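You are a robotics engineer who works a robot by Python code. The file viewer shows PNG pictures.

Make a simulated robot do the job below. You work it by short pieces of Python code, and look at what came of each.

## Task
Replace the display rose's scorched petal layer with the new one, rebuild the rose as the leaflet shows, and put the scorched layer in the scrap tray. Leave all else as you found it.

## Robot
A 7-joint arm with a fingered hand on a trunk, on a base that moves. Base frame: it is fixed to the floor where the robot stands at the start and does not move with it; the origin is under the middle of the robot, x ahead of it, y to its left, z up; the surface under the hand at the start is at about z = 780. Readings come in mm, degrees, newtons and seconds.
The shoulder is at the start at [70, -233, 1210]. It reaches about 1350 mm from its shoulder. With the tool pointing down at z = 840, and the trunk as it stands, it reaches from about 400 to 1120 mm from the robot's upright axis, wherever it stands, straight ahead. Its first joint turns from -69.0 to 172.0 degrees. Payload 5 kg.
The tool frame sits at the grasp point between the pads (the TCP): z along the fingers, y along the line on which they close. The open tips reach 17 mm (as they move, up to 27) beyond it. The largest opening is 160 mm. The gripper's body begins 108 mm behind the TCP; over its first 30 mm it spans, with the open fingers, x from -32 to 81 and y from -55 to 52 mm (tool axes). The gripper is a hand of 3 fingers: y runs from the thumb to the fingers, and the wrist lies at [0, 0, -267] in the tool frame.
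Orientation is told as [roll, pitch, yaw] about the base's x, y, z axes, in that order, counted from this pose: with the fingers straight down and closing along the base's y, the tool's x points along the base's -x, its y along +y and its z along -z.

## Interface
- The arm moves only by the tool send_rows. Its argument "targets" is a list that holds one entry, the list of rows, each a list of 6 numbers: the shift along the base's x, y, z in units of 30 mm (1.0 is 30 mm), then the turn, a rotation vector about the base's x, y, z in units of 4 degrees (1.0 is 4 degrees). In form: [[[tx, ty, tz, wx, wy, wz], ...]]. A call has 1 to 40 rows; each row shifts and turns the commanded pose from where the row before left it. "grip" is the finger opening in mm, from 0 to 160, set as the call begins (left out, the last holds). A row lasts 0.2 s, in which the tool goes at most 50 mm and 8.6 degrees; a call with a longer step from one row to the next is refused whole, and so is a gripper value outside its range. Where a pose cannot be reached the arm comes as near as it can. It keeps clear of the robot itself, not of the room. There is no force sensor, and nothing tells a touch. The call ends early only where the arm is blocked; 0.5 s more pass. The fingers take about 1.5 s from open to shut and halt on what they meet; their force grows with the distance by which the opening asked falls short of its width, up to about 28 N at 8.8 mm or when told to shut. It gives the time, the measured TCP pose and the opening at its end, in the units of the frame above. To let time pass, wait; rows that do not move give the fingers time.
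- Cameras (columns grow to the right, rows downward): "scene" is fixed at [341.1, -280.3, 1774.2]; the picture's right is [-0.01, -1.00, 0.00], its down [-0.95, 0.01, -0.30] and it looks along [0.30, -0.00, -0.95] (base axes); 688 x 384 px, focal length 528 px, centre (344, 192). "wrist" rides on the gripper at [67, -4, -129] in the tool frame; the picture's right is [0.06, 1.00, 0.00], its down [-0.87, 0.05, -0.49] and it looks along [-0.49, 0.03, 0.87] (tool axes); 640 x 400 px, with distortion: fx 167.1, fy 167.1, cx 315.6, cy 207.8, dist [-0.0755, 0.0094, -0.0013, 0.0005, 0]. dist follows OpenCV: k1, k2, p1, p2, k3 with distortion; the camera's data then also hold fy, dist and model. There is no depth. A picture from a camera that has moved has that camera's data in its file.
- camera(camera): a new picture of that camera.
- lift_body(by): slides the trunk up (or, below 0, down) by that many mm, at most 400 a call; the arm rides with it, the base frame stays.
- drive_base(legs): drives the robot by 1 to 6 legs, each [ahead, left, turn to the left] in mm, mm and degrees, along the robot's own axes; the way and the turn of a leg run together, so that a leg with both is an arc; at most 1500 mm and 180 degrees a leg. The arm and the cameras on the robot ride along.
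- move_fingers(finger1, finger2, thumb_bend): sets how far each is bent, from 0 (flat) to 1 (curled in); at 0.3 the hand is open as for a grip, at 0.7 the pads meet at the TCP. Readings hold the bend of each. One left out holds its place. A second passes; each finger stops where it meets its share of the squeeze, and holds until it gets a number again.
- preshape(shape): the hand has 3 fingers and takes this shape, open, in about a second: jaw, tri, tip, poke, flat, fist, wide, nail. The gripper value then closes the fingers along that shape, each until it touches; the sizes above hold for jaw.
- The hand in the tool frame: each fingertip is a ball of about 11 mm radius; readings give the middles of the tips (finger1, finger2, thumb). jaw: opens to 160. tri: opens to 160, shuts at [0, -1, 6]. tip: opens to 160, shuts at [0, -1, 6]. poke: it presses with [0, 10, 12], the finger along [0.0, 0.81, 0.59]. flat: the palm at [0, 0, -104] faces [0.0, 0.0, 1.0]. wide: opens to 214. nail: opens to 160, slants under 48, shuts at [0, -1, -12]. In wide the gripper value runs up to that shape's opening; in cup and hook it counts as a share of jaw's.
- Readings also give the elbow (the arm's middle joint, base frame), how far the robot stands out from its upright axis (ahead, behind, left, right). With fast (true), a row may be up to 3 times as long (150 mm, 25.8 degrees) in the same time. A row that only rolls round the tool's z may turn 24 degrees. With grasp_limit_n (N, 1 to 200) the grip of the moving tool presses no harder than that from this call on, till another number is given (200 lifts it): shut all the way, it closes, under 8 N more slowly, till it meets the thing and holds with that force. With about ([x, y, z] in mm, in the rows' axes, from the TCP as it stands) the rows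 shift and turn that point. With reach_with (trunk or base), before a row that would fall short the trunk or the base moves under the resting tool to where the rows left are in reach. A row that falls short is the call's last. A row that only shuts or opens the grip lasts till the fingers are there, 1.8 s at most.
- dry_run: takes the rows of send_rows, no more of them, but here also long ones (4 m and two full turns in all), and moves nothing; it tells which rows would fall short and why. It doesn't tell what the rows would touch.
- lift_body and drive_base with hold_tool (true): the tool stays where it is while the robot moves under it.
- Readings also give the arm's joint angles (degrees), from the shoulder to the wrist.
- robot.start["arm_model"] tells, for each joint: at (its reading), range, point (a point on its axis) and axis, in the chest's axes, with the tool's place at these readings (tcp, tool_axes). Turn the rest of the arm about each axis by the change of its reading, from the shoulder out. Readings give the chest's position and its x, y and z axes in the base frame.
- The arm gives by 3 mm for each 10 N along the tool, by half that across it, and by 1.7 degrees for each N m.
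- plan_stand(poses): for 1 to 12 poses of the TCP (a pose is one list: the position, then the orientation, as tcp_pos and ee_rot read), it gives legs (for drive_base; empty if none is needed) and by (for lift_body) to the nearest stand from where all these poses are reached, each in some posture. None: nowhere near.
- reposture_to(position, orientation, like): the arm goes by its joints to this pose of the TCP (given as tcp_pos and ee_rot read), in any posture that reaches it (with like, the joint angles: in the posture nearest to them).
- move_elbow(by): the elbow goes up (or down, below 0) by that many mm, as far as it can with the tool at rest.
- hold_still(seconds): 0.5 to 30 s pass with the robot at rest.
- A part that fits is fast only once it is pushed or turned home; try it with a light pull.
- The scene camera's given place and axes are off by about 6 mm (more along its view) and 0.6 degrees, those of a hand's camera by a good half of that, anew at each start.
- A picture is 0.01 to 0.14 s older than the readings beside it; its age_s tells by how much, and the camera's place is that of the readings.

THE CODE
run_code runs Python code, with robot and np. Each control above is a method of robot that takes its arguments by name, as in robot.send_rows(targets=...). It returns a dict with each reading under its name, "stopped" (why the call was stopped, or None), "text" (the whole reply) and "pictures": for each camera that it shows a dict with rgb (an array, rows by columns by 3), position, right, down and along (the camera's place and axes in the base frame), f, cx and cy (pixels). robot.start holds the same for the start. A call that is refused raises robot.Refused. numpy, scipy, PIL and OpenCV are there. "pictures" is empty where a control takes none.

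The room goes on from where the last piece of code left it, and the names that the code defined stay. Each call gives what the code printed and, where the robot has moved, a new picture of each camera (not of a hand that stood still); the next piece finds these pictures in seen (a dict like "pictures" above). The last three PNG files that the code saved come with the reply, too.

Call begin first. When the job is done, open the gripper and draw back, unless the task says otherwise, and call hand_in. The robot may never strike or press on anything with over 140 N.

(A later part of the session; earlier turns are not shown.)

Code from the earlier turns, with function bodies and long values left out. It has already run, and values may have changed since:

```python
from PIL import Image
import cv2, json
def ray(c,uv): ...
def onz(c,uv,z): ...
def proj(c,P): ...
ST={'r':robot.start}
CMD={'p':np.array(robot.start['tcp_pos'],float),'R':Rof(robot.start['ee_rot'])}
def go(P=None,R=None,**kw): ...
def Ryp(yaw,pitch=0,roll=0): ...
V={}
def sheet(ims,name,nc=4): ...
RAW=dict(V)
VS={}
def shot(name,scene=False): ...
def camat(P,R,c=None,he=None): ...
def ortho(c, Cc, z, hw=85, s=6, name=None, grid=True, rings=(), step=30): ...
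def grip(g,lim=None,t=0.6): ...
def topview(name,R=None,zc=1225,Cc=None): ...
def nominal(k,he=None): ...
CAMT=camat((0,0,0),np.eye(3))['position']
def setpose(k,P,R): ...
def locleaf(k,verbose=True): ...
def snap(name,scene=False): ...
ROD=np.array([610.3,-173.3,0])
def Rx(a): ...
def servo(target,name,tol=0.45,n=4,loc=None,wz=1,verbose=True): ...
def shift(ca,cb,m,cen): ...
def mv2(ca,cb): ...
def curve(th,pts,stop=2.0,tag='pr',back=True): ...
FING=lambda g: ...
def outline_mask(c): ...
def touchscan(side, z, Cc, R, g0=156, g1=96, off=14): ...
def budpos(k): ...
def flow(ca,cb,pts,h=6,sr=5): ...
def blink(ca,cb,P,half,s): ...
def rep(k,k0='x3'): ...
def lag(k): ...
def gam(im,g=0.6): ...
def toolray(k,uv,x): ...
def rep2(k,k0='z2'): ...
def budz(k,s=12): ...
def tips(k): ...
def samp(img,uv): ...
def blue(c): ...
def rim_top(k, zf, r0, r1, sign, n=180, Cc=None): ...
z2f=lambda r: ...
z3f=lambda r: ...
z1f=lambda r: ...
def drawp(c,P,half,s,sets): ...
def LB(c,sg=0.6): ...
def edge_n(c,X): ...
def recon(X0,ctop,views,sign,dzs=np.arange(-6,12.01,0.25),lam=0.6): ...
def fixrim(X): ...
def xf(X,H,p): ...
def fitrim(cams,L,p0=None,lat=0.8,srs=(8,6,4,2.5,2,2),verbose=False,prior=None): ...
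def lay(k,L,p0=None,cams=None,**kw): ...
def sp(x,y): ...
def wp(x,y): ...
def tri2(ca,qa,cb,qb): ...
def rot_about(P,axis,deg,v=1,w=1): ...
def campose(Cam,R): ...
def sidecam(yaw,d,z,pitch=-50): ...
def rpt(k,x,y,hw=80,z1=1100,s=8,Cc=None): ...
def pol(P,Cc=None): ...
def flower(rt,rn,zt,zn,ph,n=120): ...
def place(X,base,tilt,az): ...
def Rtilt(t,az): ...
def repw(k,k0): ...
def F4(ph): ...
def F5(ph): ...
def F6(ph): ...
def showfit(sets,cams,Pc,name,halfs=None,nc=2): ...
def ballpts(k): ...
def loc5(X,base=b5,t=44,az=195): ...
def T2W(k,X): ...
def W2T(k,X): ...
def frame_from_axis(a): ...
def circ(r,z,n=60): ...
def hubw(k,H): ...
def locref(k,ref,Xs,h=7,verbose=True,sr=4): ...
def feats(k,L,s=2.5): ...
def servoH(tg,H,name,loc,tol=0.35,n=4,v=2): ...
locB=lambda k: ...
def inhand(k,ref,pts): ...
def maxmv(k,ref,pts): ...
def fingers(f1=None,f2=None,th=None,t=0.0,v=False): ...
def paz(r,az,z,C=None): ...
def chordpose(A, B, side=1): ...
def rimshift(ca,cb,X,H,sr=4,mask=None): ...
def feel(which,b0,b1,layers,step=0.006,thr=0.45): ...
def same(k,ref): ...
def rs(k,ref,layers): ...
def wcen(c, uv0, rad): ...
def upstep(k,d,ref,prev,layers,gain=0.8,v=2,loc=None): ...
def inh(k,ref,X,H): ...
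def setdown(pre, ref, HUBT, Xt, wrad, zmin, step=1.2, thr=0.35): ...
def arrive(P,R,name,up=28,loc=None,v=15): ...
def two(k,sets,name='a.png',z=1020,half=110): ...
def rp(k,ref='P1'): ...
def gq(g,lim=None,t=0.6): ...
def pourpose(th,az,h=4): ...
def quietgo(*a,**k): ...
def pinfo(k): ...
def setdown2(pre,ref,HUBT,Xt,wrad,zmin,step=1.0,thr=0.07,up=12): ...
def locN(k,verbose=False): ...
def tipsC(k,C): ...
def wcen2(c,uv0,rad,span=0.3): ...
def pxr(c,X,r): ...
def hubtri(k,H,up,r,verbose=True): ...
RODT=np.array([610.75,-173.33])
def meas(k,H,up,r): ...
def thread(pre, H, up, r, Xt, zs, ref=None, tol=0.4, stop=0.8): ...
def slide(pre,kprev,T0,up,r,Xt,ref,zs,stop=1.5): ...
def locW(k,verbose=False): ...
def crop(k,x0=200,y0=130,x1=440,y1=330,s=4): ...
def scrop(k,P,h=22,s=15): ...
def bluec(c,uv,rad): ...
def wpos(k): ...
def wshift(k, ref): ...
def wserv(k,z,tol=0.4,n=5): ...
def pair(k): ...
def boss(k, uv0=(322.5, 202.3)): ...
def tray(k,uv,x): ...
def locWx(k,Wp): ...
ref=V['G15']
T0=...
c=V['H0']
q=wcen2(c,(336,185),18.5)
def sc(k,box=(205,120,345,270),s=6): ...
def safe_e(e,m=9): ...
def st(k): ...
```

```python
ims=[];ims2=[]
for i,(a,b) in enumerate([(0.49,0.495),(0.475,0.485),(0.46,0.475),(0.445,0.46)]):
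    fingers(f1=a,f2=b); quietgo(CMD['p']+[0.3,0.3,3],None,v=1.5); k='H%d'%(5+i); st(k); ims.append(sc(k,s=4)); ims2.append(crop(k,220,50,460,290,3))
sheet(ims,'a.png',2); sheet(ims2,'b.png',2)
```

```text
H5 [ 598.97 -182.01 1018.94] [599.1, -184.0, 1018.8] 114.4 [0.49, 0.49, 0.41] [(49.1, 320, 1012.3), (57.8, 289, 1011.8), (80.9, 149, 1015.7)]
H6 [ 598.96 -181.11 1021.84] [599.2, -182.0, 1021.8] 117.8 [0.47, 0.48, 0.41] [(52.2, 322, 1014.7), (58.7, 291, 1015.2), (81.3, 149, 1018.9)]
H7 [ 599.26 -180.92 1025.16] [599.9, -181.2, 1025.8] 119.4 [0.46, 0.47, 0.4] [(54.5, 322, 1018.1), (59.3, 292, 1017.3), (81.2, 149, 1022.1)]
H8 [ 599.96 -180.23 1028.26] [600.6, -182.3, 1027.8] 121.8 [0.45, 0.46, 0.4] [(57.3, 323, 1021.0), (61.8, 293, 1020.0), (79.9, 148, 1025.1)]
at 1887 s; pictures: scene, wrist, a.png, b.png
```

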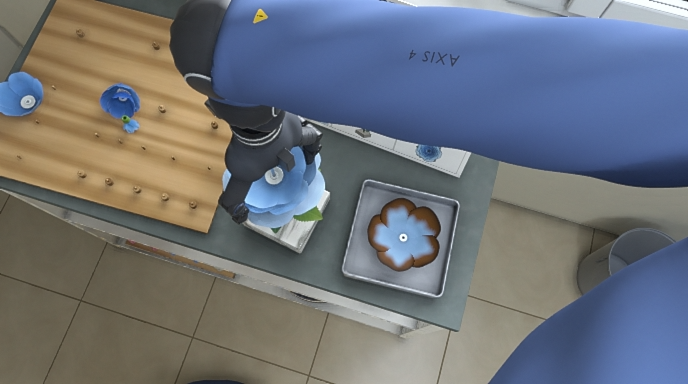

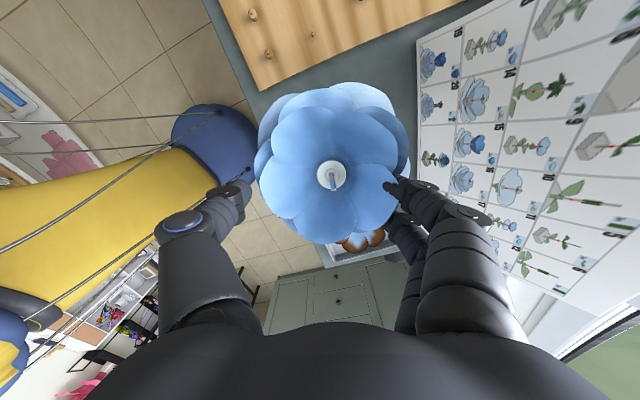

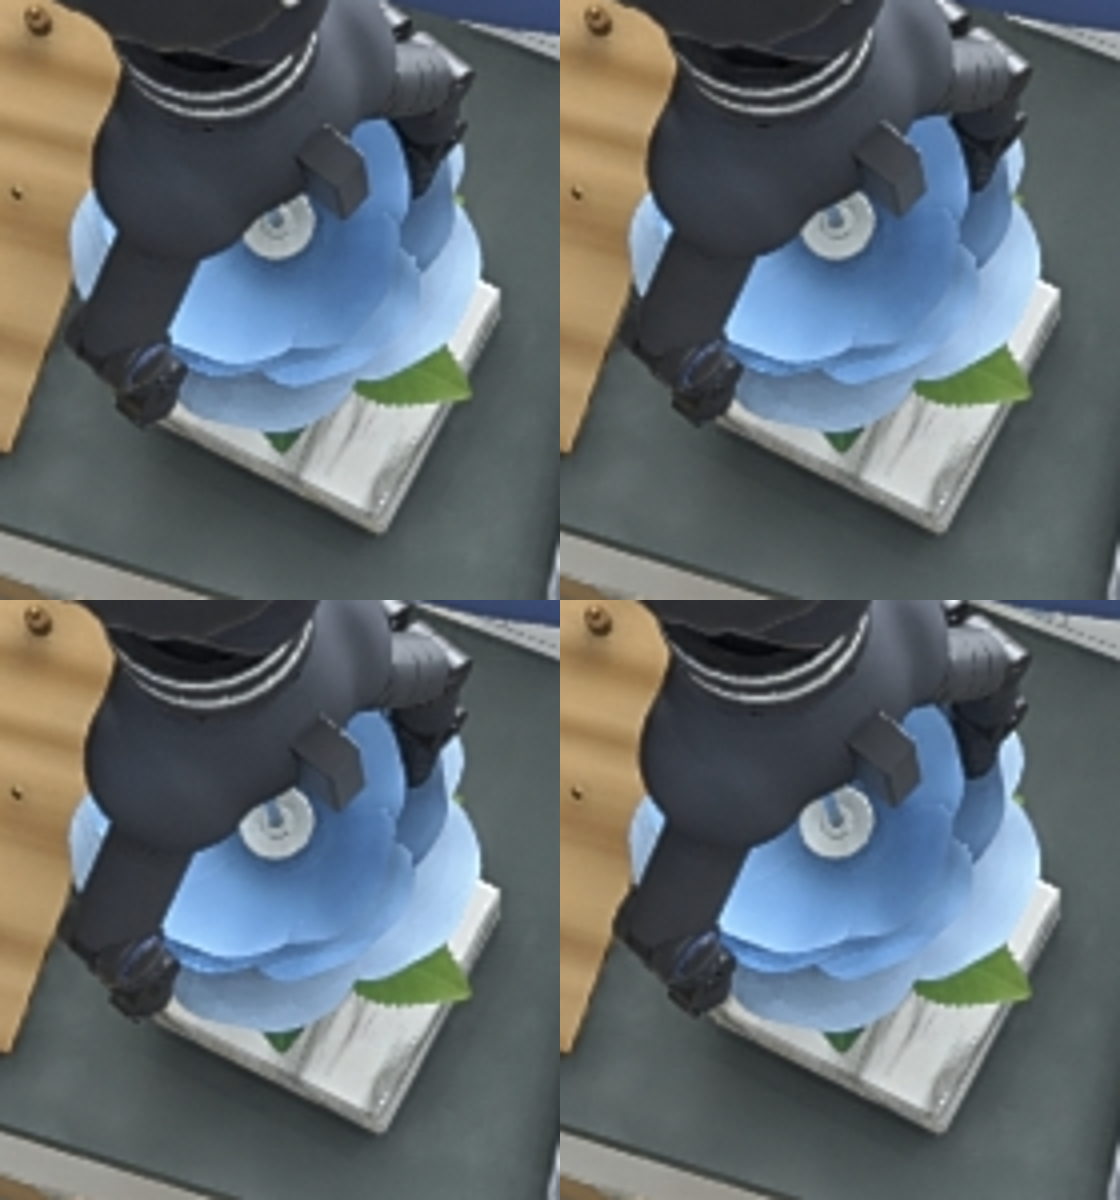

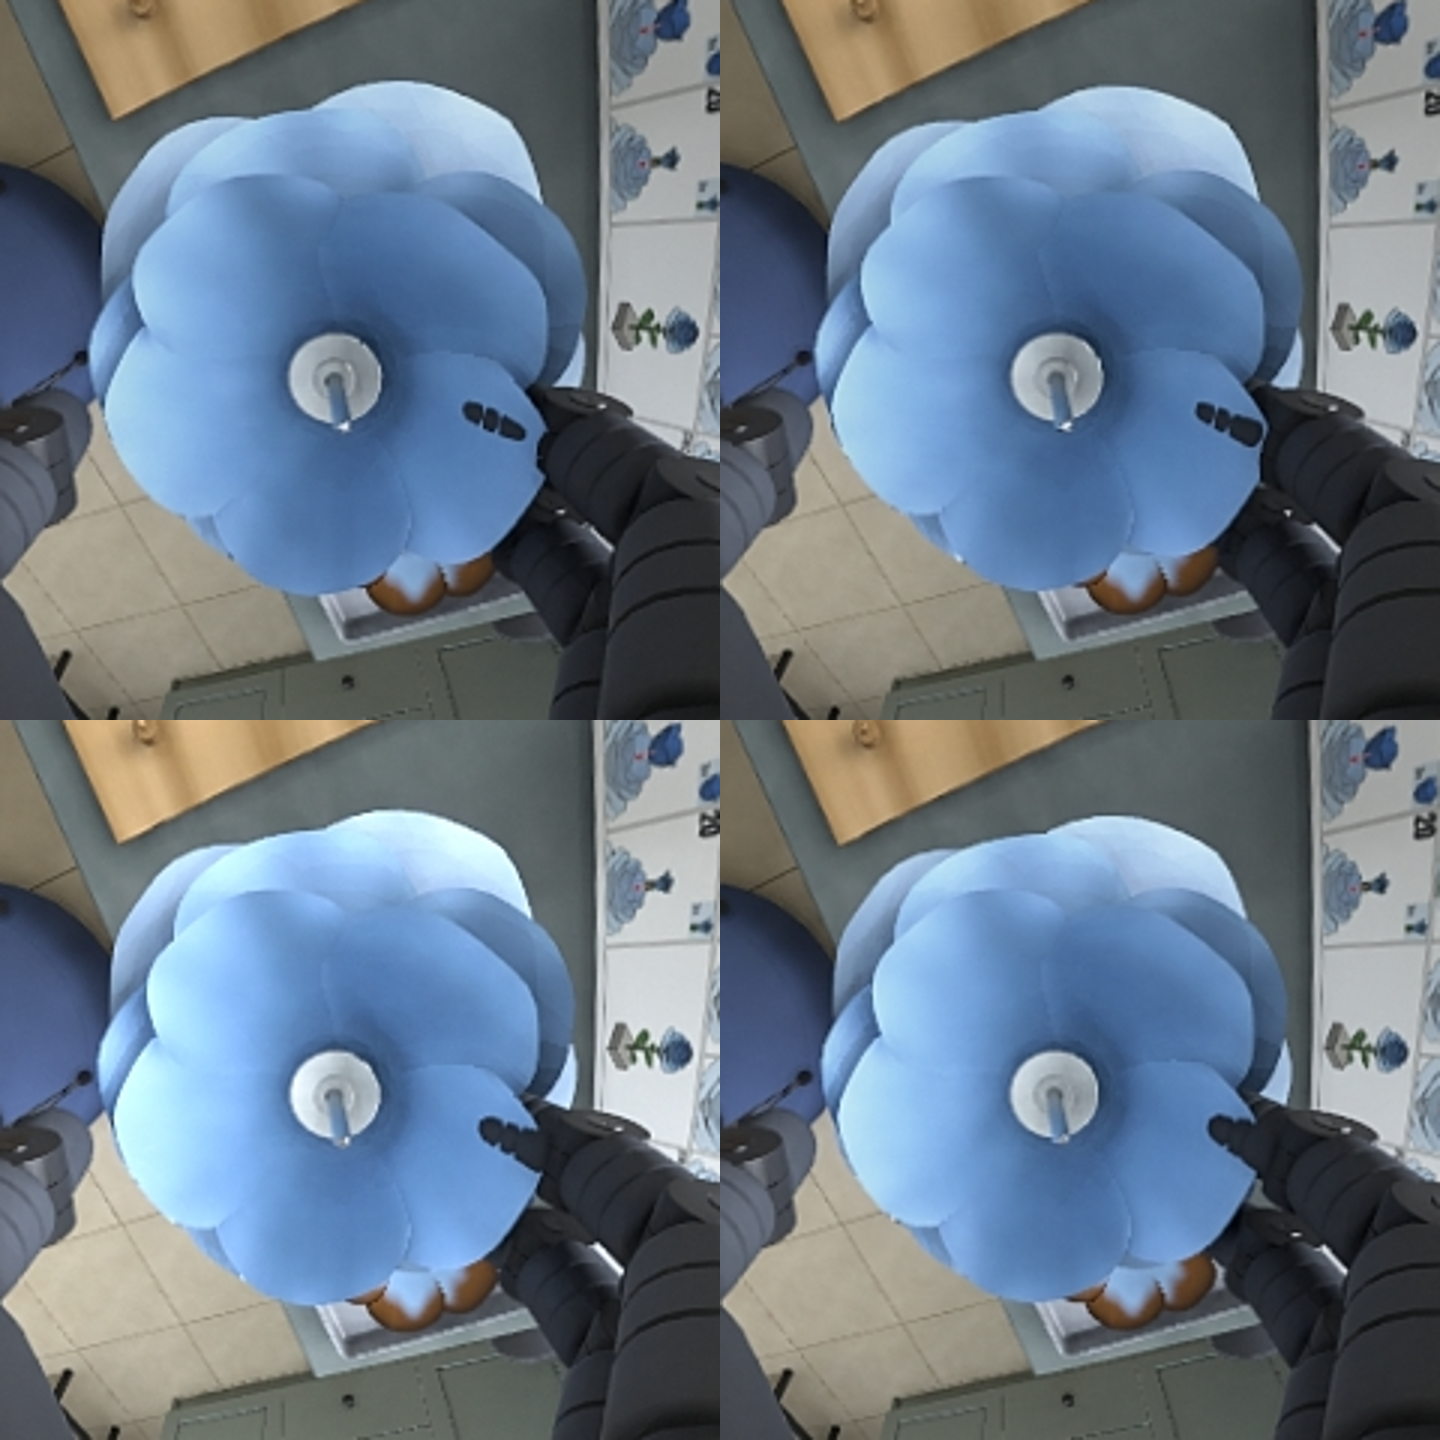

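```python
ims=[];ims2=[]
for i,(a,b) in enumerate([(0.425,0.44),(0.405,0.42),(0.385,0.395),(0.36,0.37)]):
    fingers(f1=a,f2=b); k='I%d'%(i); st(k); ims.append(sc(k,s=4)); ims2.append(crop(k,220,50,460,290,3))
sheet(ims,'a.png',2); sheet(ims2,'b.png',2)
```

```text
I0 [ 600.07 -180.24 1028.27] [600.7, -182.3, 1027.7] 124.6 [0.43, 0.45, 0.41] [(61.8, 322, 1020.7), (62.4, 294, 1020.9), (77.9, 148, 1025.1)]
I1 [ 599.99 -180.18 1028.23] [600.6, -182.3, 1027.7] 128.4 [0.4, 0.42, 0.4] [(66.7, 322, 1020.0), (68.5, 296, 1020.7), (77.4, 148, 1025.0)]
I2 [ 599.99 -180.18 1028.23] [600.6, -182.3, 1027.7] 133.0 [0.38, 0.39, 0.39] [(71.3, 322, 1021.1), (73.1, 298, 1019.6), (77.3, 148, 1025.0)]
I3 [ 599.99 -180.18 1028.23] [600.6, -182.3, 1027.7] 133.0 [0.38, 0.37, 0.39] [(71.3, 322, 1021.1), (77.6, 299, 1019.3), (77.3, 148, 1025.0)]
at 1893 s; pictures: scene, wrist, a.png, b.png
```

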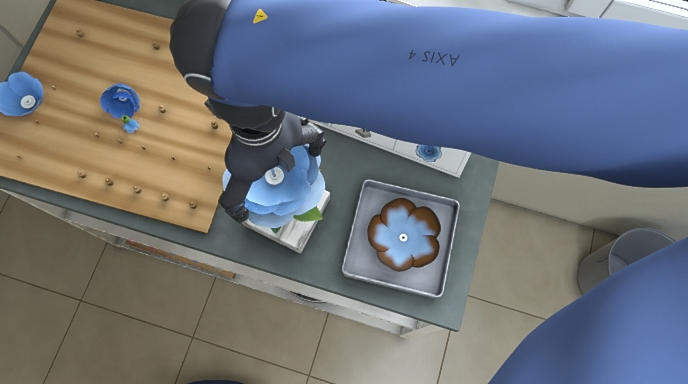

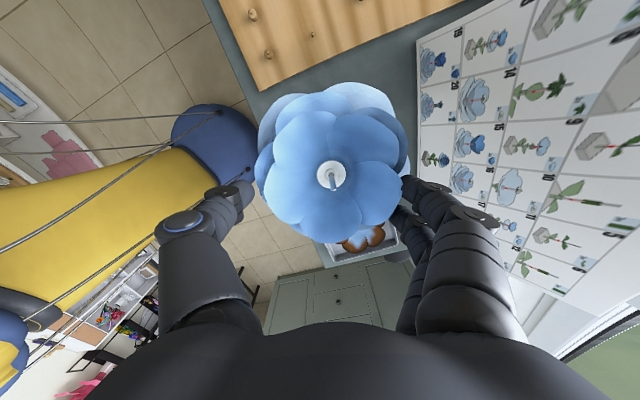

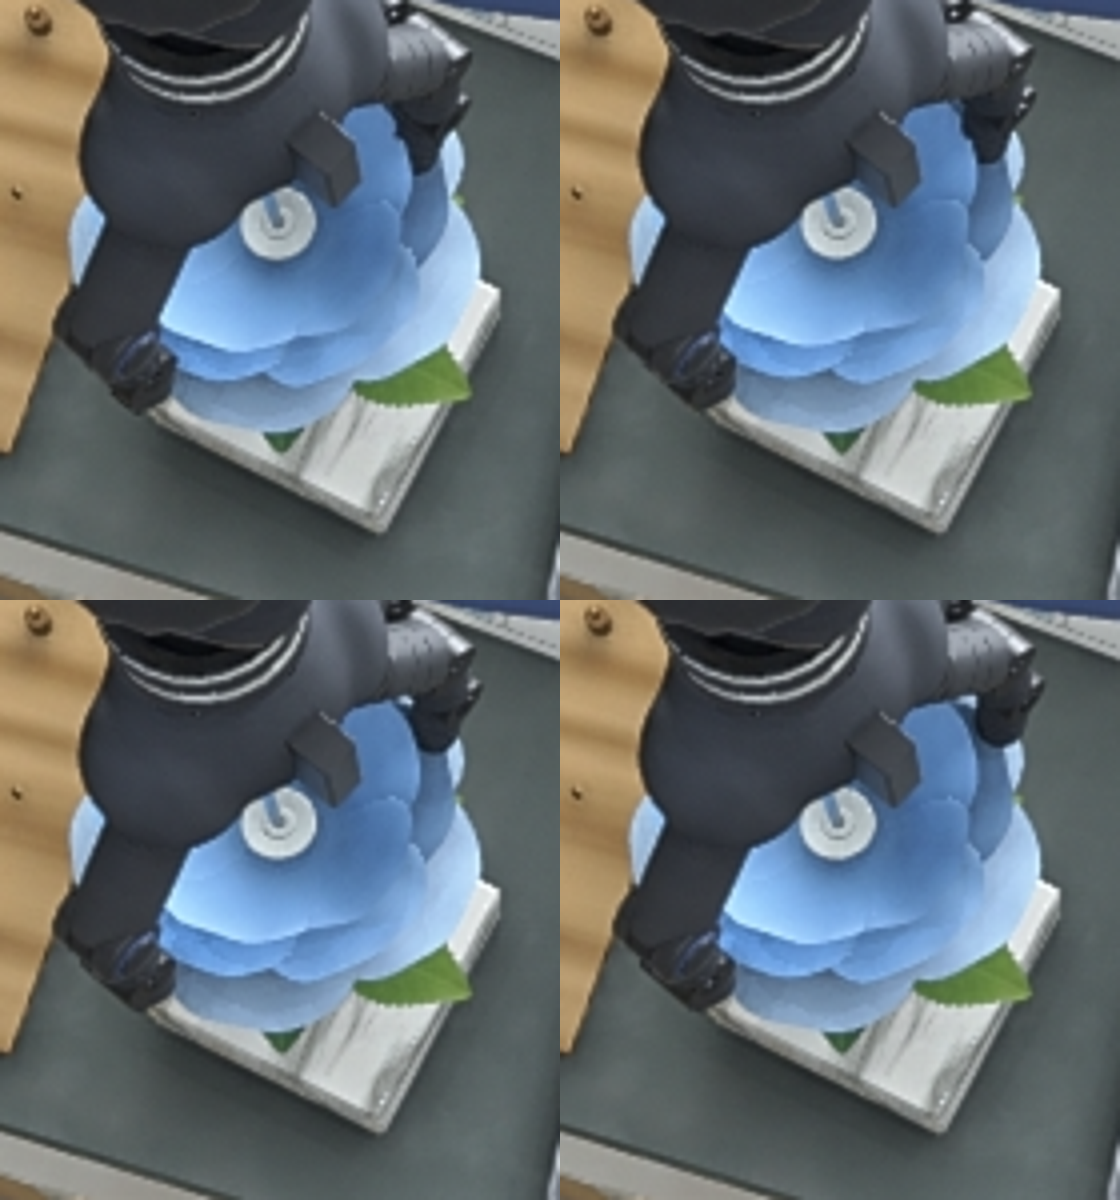

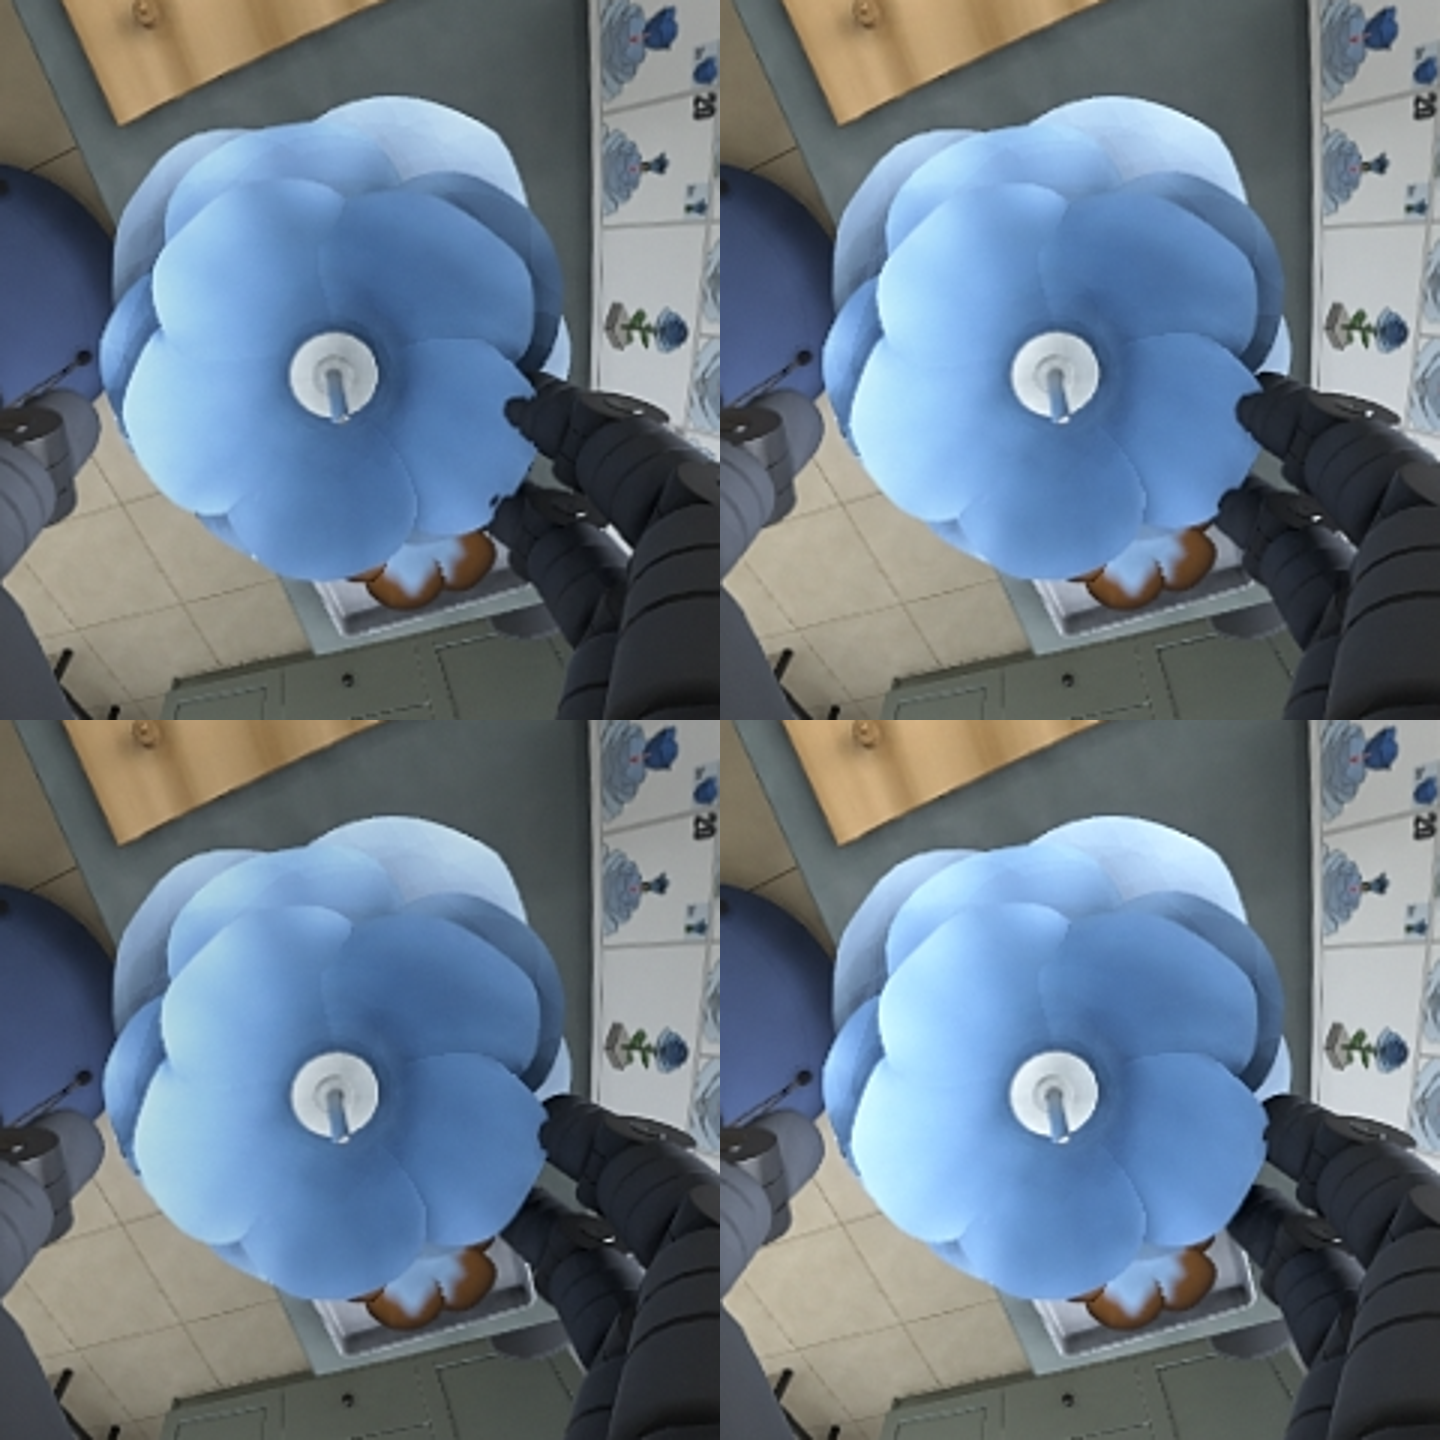

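```python
fingers(f1=0.33,f2=0.33,th=0.36); quietgo(CMD['p']+[2,0,8],None,v=2); st('I4')
quietgo(CMD['p']+[4,2,30],None,v=5); st('I5'); grip(150,200)
go(np.r_[613,-177,1100],Ryp(215),v=10); st('I6')
for k in ('I5','I6'): print(hubtri(k,W2T(k,np.r_[613.5,-178,995])[0],11.3,14.5))
sheet([sc('I6'),crop('I6',245,85,395,235,6).resize((840,840))],'a.png',2)
```

```text
I4 [ 602.62 -180.33 1037.06] [603.0, -180.1, 1038.6] 141.8 [0.34, 0.37, 0.38] [(80.4, 322, 1029.0), (79.1, 300, 1028.0), (76.3, 147, 1034.0)]
I5 [ 606.38 -178.85 1065.61] [607.4, -179.8, 1066.1] 150.1 [0.33, 0.37, 0.36] [(86.2, 325, 1058.2), (79.8, 303, 1056.7), (79.2, 145, 1061.9)]
grip 150 -> 149.6 [0.32, 0.32, 0.33] [[14.7, 85.8, 6.1], [-15.2, 86.3, 6.3], [-0.2, -87.4, 5.5]] [607.4, -179.8, 1066.1] [-0.9, 0.1, -130.6]
t 1901.8 tcp [614.1, -174.3, 1098.7] rot [-0.2, -0.1, -145.0] open 149.6 stop None J [121.1, 48.2, -122.6, 126.2, -71.5, 11.3, -141.2]
  ERR [ 1.1  2.7 -1.3]
I6 [ 614.08 -173.79 1097.26] [614.1, -174.5, 1098.4] 149.6 [0.32, 0.32, 0.33] [(90.1, 316, 1090.6), (89.7, 297, 1090.5), (84.9, 123, 1092.3)]
I5 tri [ 614.64 -175.82  998.64] [0.1, 0.1] tool [ 7.52  5.71 78.2 ] px [325.21 167.93] [23.76 48.  ] [18.32 48.  ]
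[ 7.52  5.71 78.2 ]
I6 tri [ 614.61 -175.93  998.85] [0.2, 0.2] tool [ -0.59   2.7  109.69] px [321.68 167.08] [20.53 48.  ] [18.33 48.  ]
[ -0.59   2.7  109.69]
at 1902 s; pictures: scene, wrist, a.png
```

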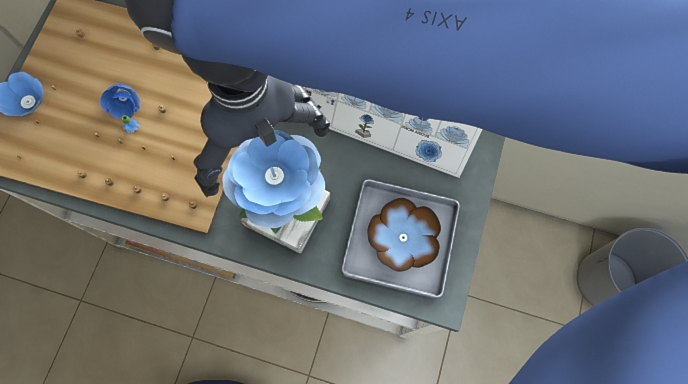

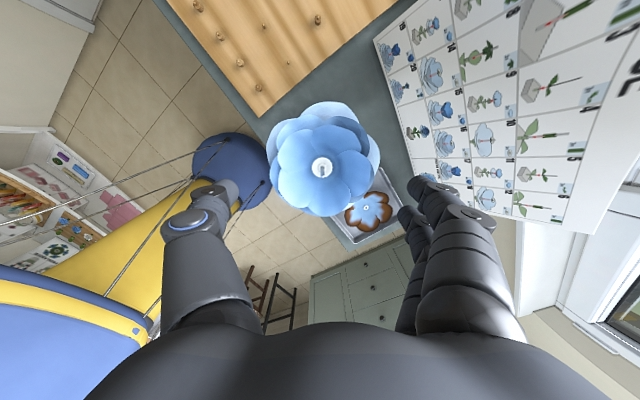

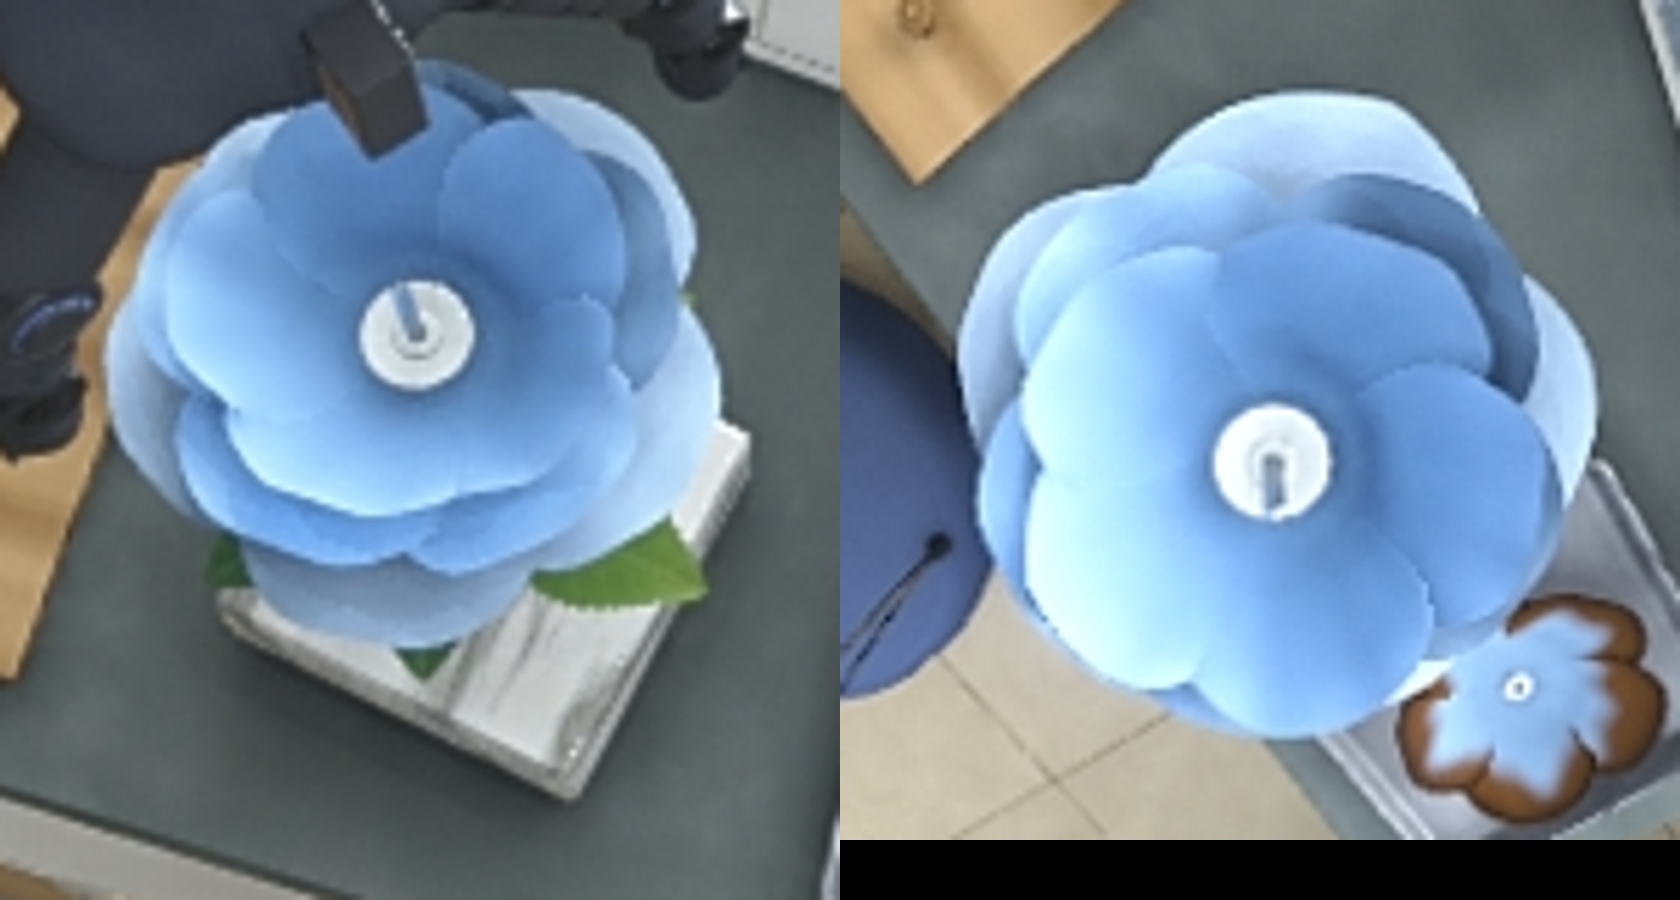

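```python
ROD_OLD=np.array(ROD).copy(); RODT_OLD=np.array(RODT).copy(); print(ROD,RODT)
dR=np.array([614.62,-175.87])-np.array([610.92,-173.02]); RODT=RODT_OLD+dR; ROD=ROD_OLD.copy(); ROD[:2]+=dR; print(ROD,RODT)
topview('I7',Ryp(215),1215); lag('I7')
print(V['B4']['position'],V['B5']['position'],V['I7']['position'],V['E8']['position'])
sheet([ortho(V['B5'],ROD_OLD,1012,95,5,rings=(60,70,85)),ortho(V['I7'],ROD,1012,95,5,rings=(60,70,85))],'a.png',2)
sheet([ortho(VS['E8'],ROD_OLD,1012,95,5,rings=(60,70,85)),ortho(VS['I7'],ROD,1012,95,5,rings=(60,70,85))],'b.png',2)
```

```text
[ 610.3 -173.3    0. ] [ 610.75 -173.33]
[ 614.   -176.15    0.  ] [ 614.45 -176.18]
t 1903.6 tcp [565.7, -218.0, 1081.9] rot [-0.2, 0.0, -144.9] open 149.6 stop None J [122.2, 54.9, -125.0, 131.8, -72.5, 8.1, -142.7]
  ERR [-0.31  2.05 -1.76]
[ 673.31 -150.67 1139.07] [ 611.11 -175.13 1202.66] [ 614.67 -172.72 1212.25] [ 673.47 -148.56 1246.22]
at 1904 s; pictures: scene, wrist, a.png, b.png
```

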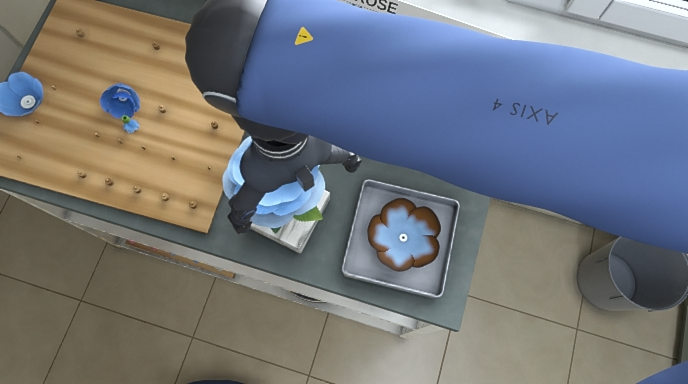

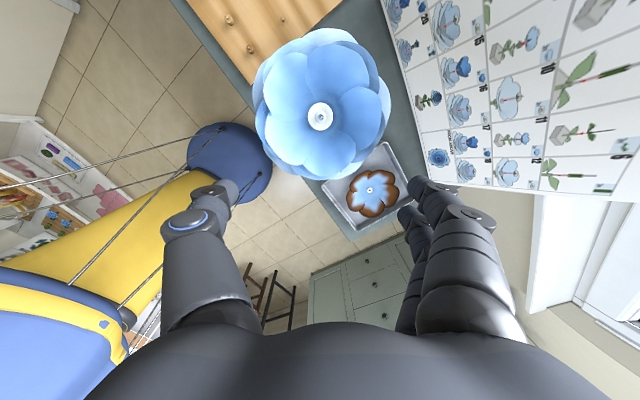

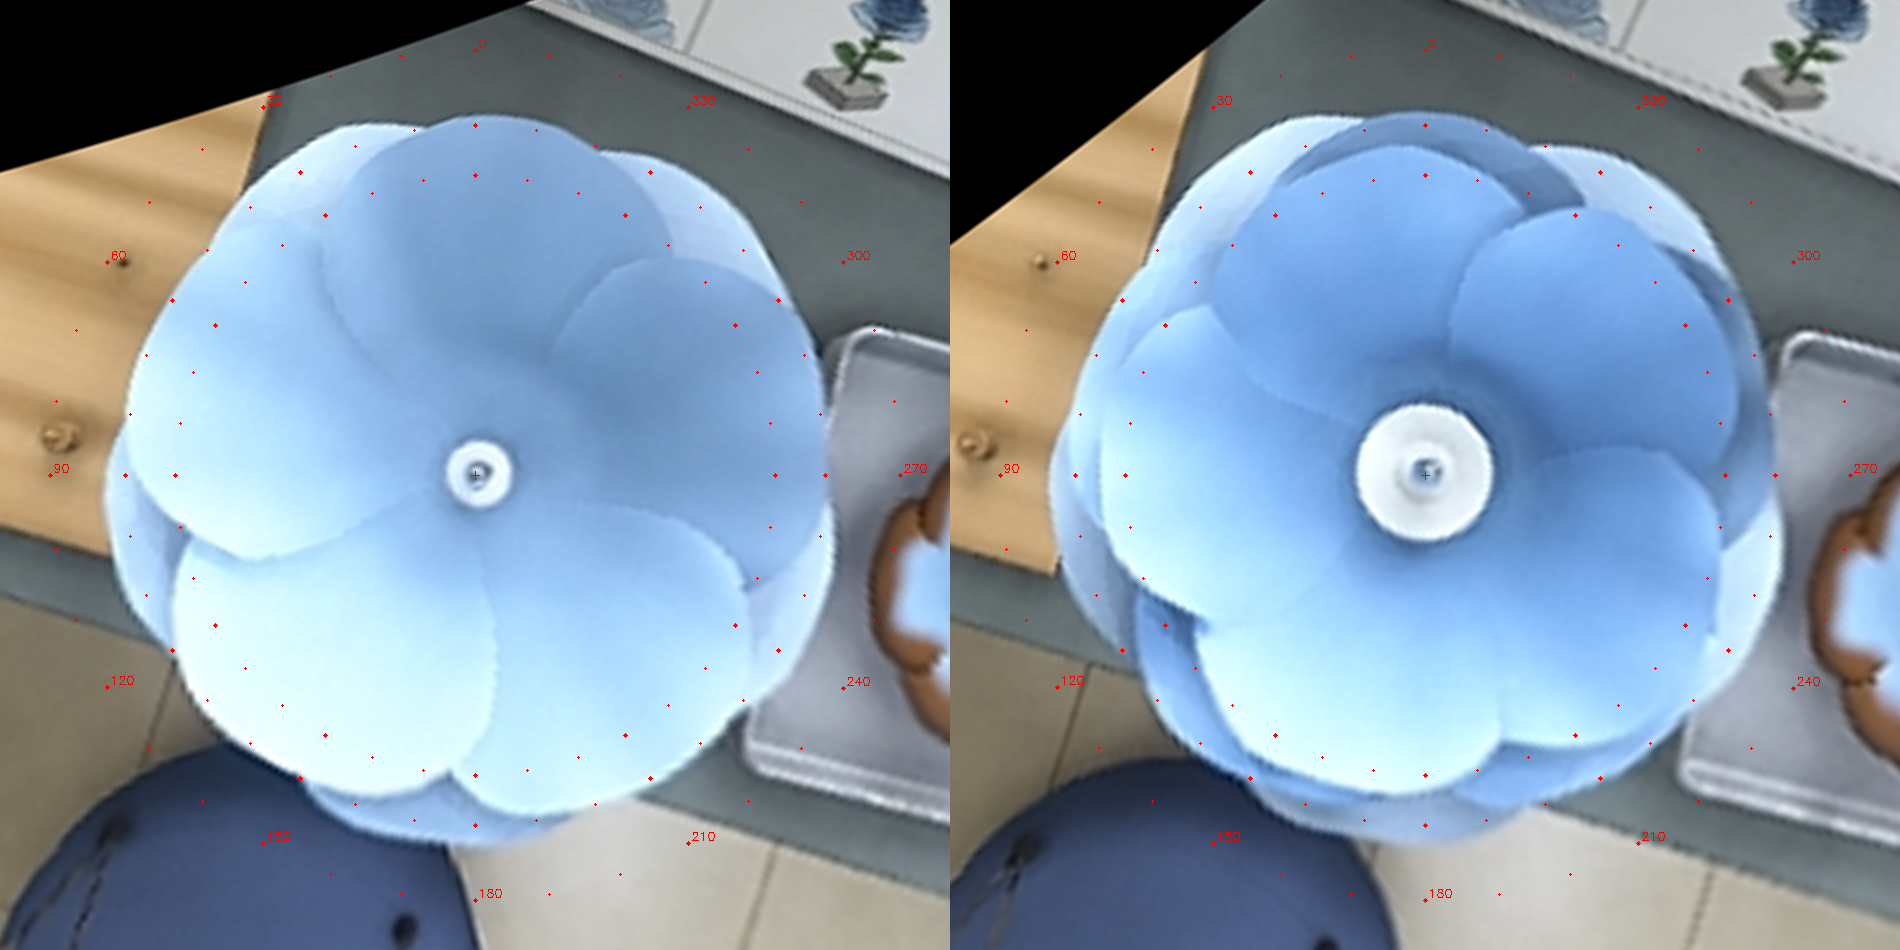

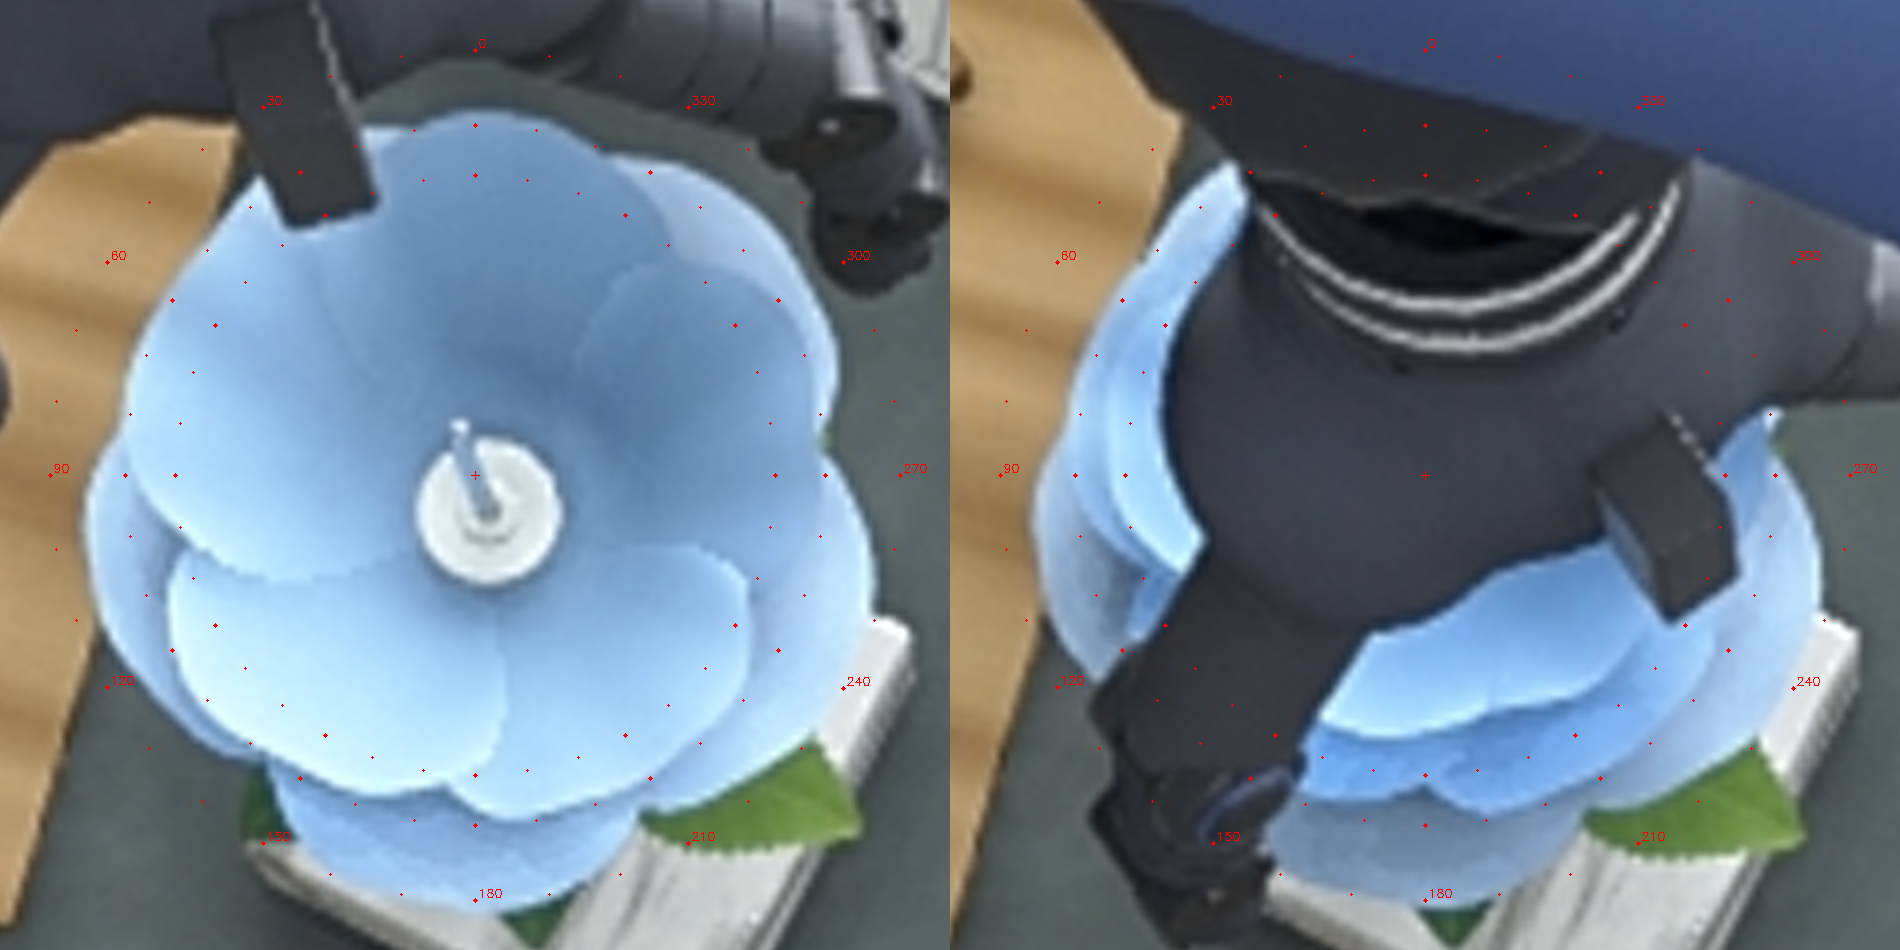

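```python
def polar(c,C,z,r0,r1,s=6,sa=4):
    a=np.arange(0,360,1/sa); r=np.arange(r1,r0,-1/s); A,Rr=np.meshgrid(a,r)
    P=np.stack([C[0]+Rr*np.cos(np.radians(A)),C[1]+Rr*np.sin(np.radians(A)),np.full(A.shape,z,float)],-1)
    uv=proj(c,P.reshape(-1,3)).reshape(*A.shape,2).astype(np.float32)
    im=cv2.remap(c['rgb'],uv[...,0],uv[...,1],cv2.INTER_CUBIC).copy()
    for t in range(0,360,10):
        cv2.line(im,(t*sa,0),(t*sa,8 if t%30 else 16),(255,0,0),1)
        if t%30==0: cv2.putText(im,str(t),(t*sa+2,28),0,0.45,(255,0,0),1)
    return Image.fromarray(im)
sheet([polar(V['B5'],ROD_OLD,1011,40,85),polar(V['I7'],ROD,1011,40,85),polar(V['I7'],ROD,1024,35,80)],'a.png',1)
c=V['I7']; X2=flower(70,60,39,33,35+36)+np.r_[ROD[:2],977.9]; X3=flower(59.5,52,46,37,51.5+36)+np.r_[ROD[:2],987.6]
sheet([drawp(c,np.r_[ROD[:2],1010],85,5,[(X2,(255,0,0)),(X3,(255,255,0))]),drawp(VS['I6'],np.r_[ROD[:2],1010],60,7,[(X2,(255,0,0)),(X3,(255,255,0))])],'b.png',2)
```

```text
at 1904 s; pictures: a.png, b.png
```

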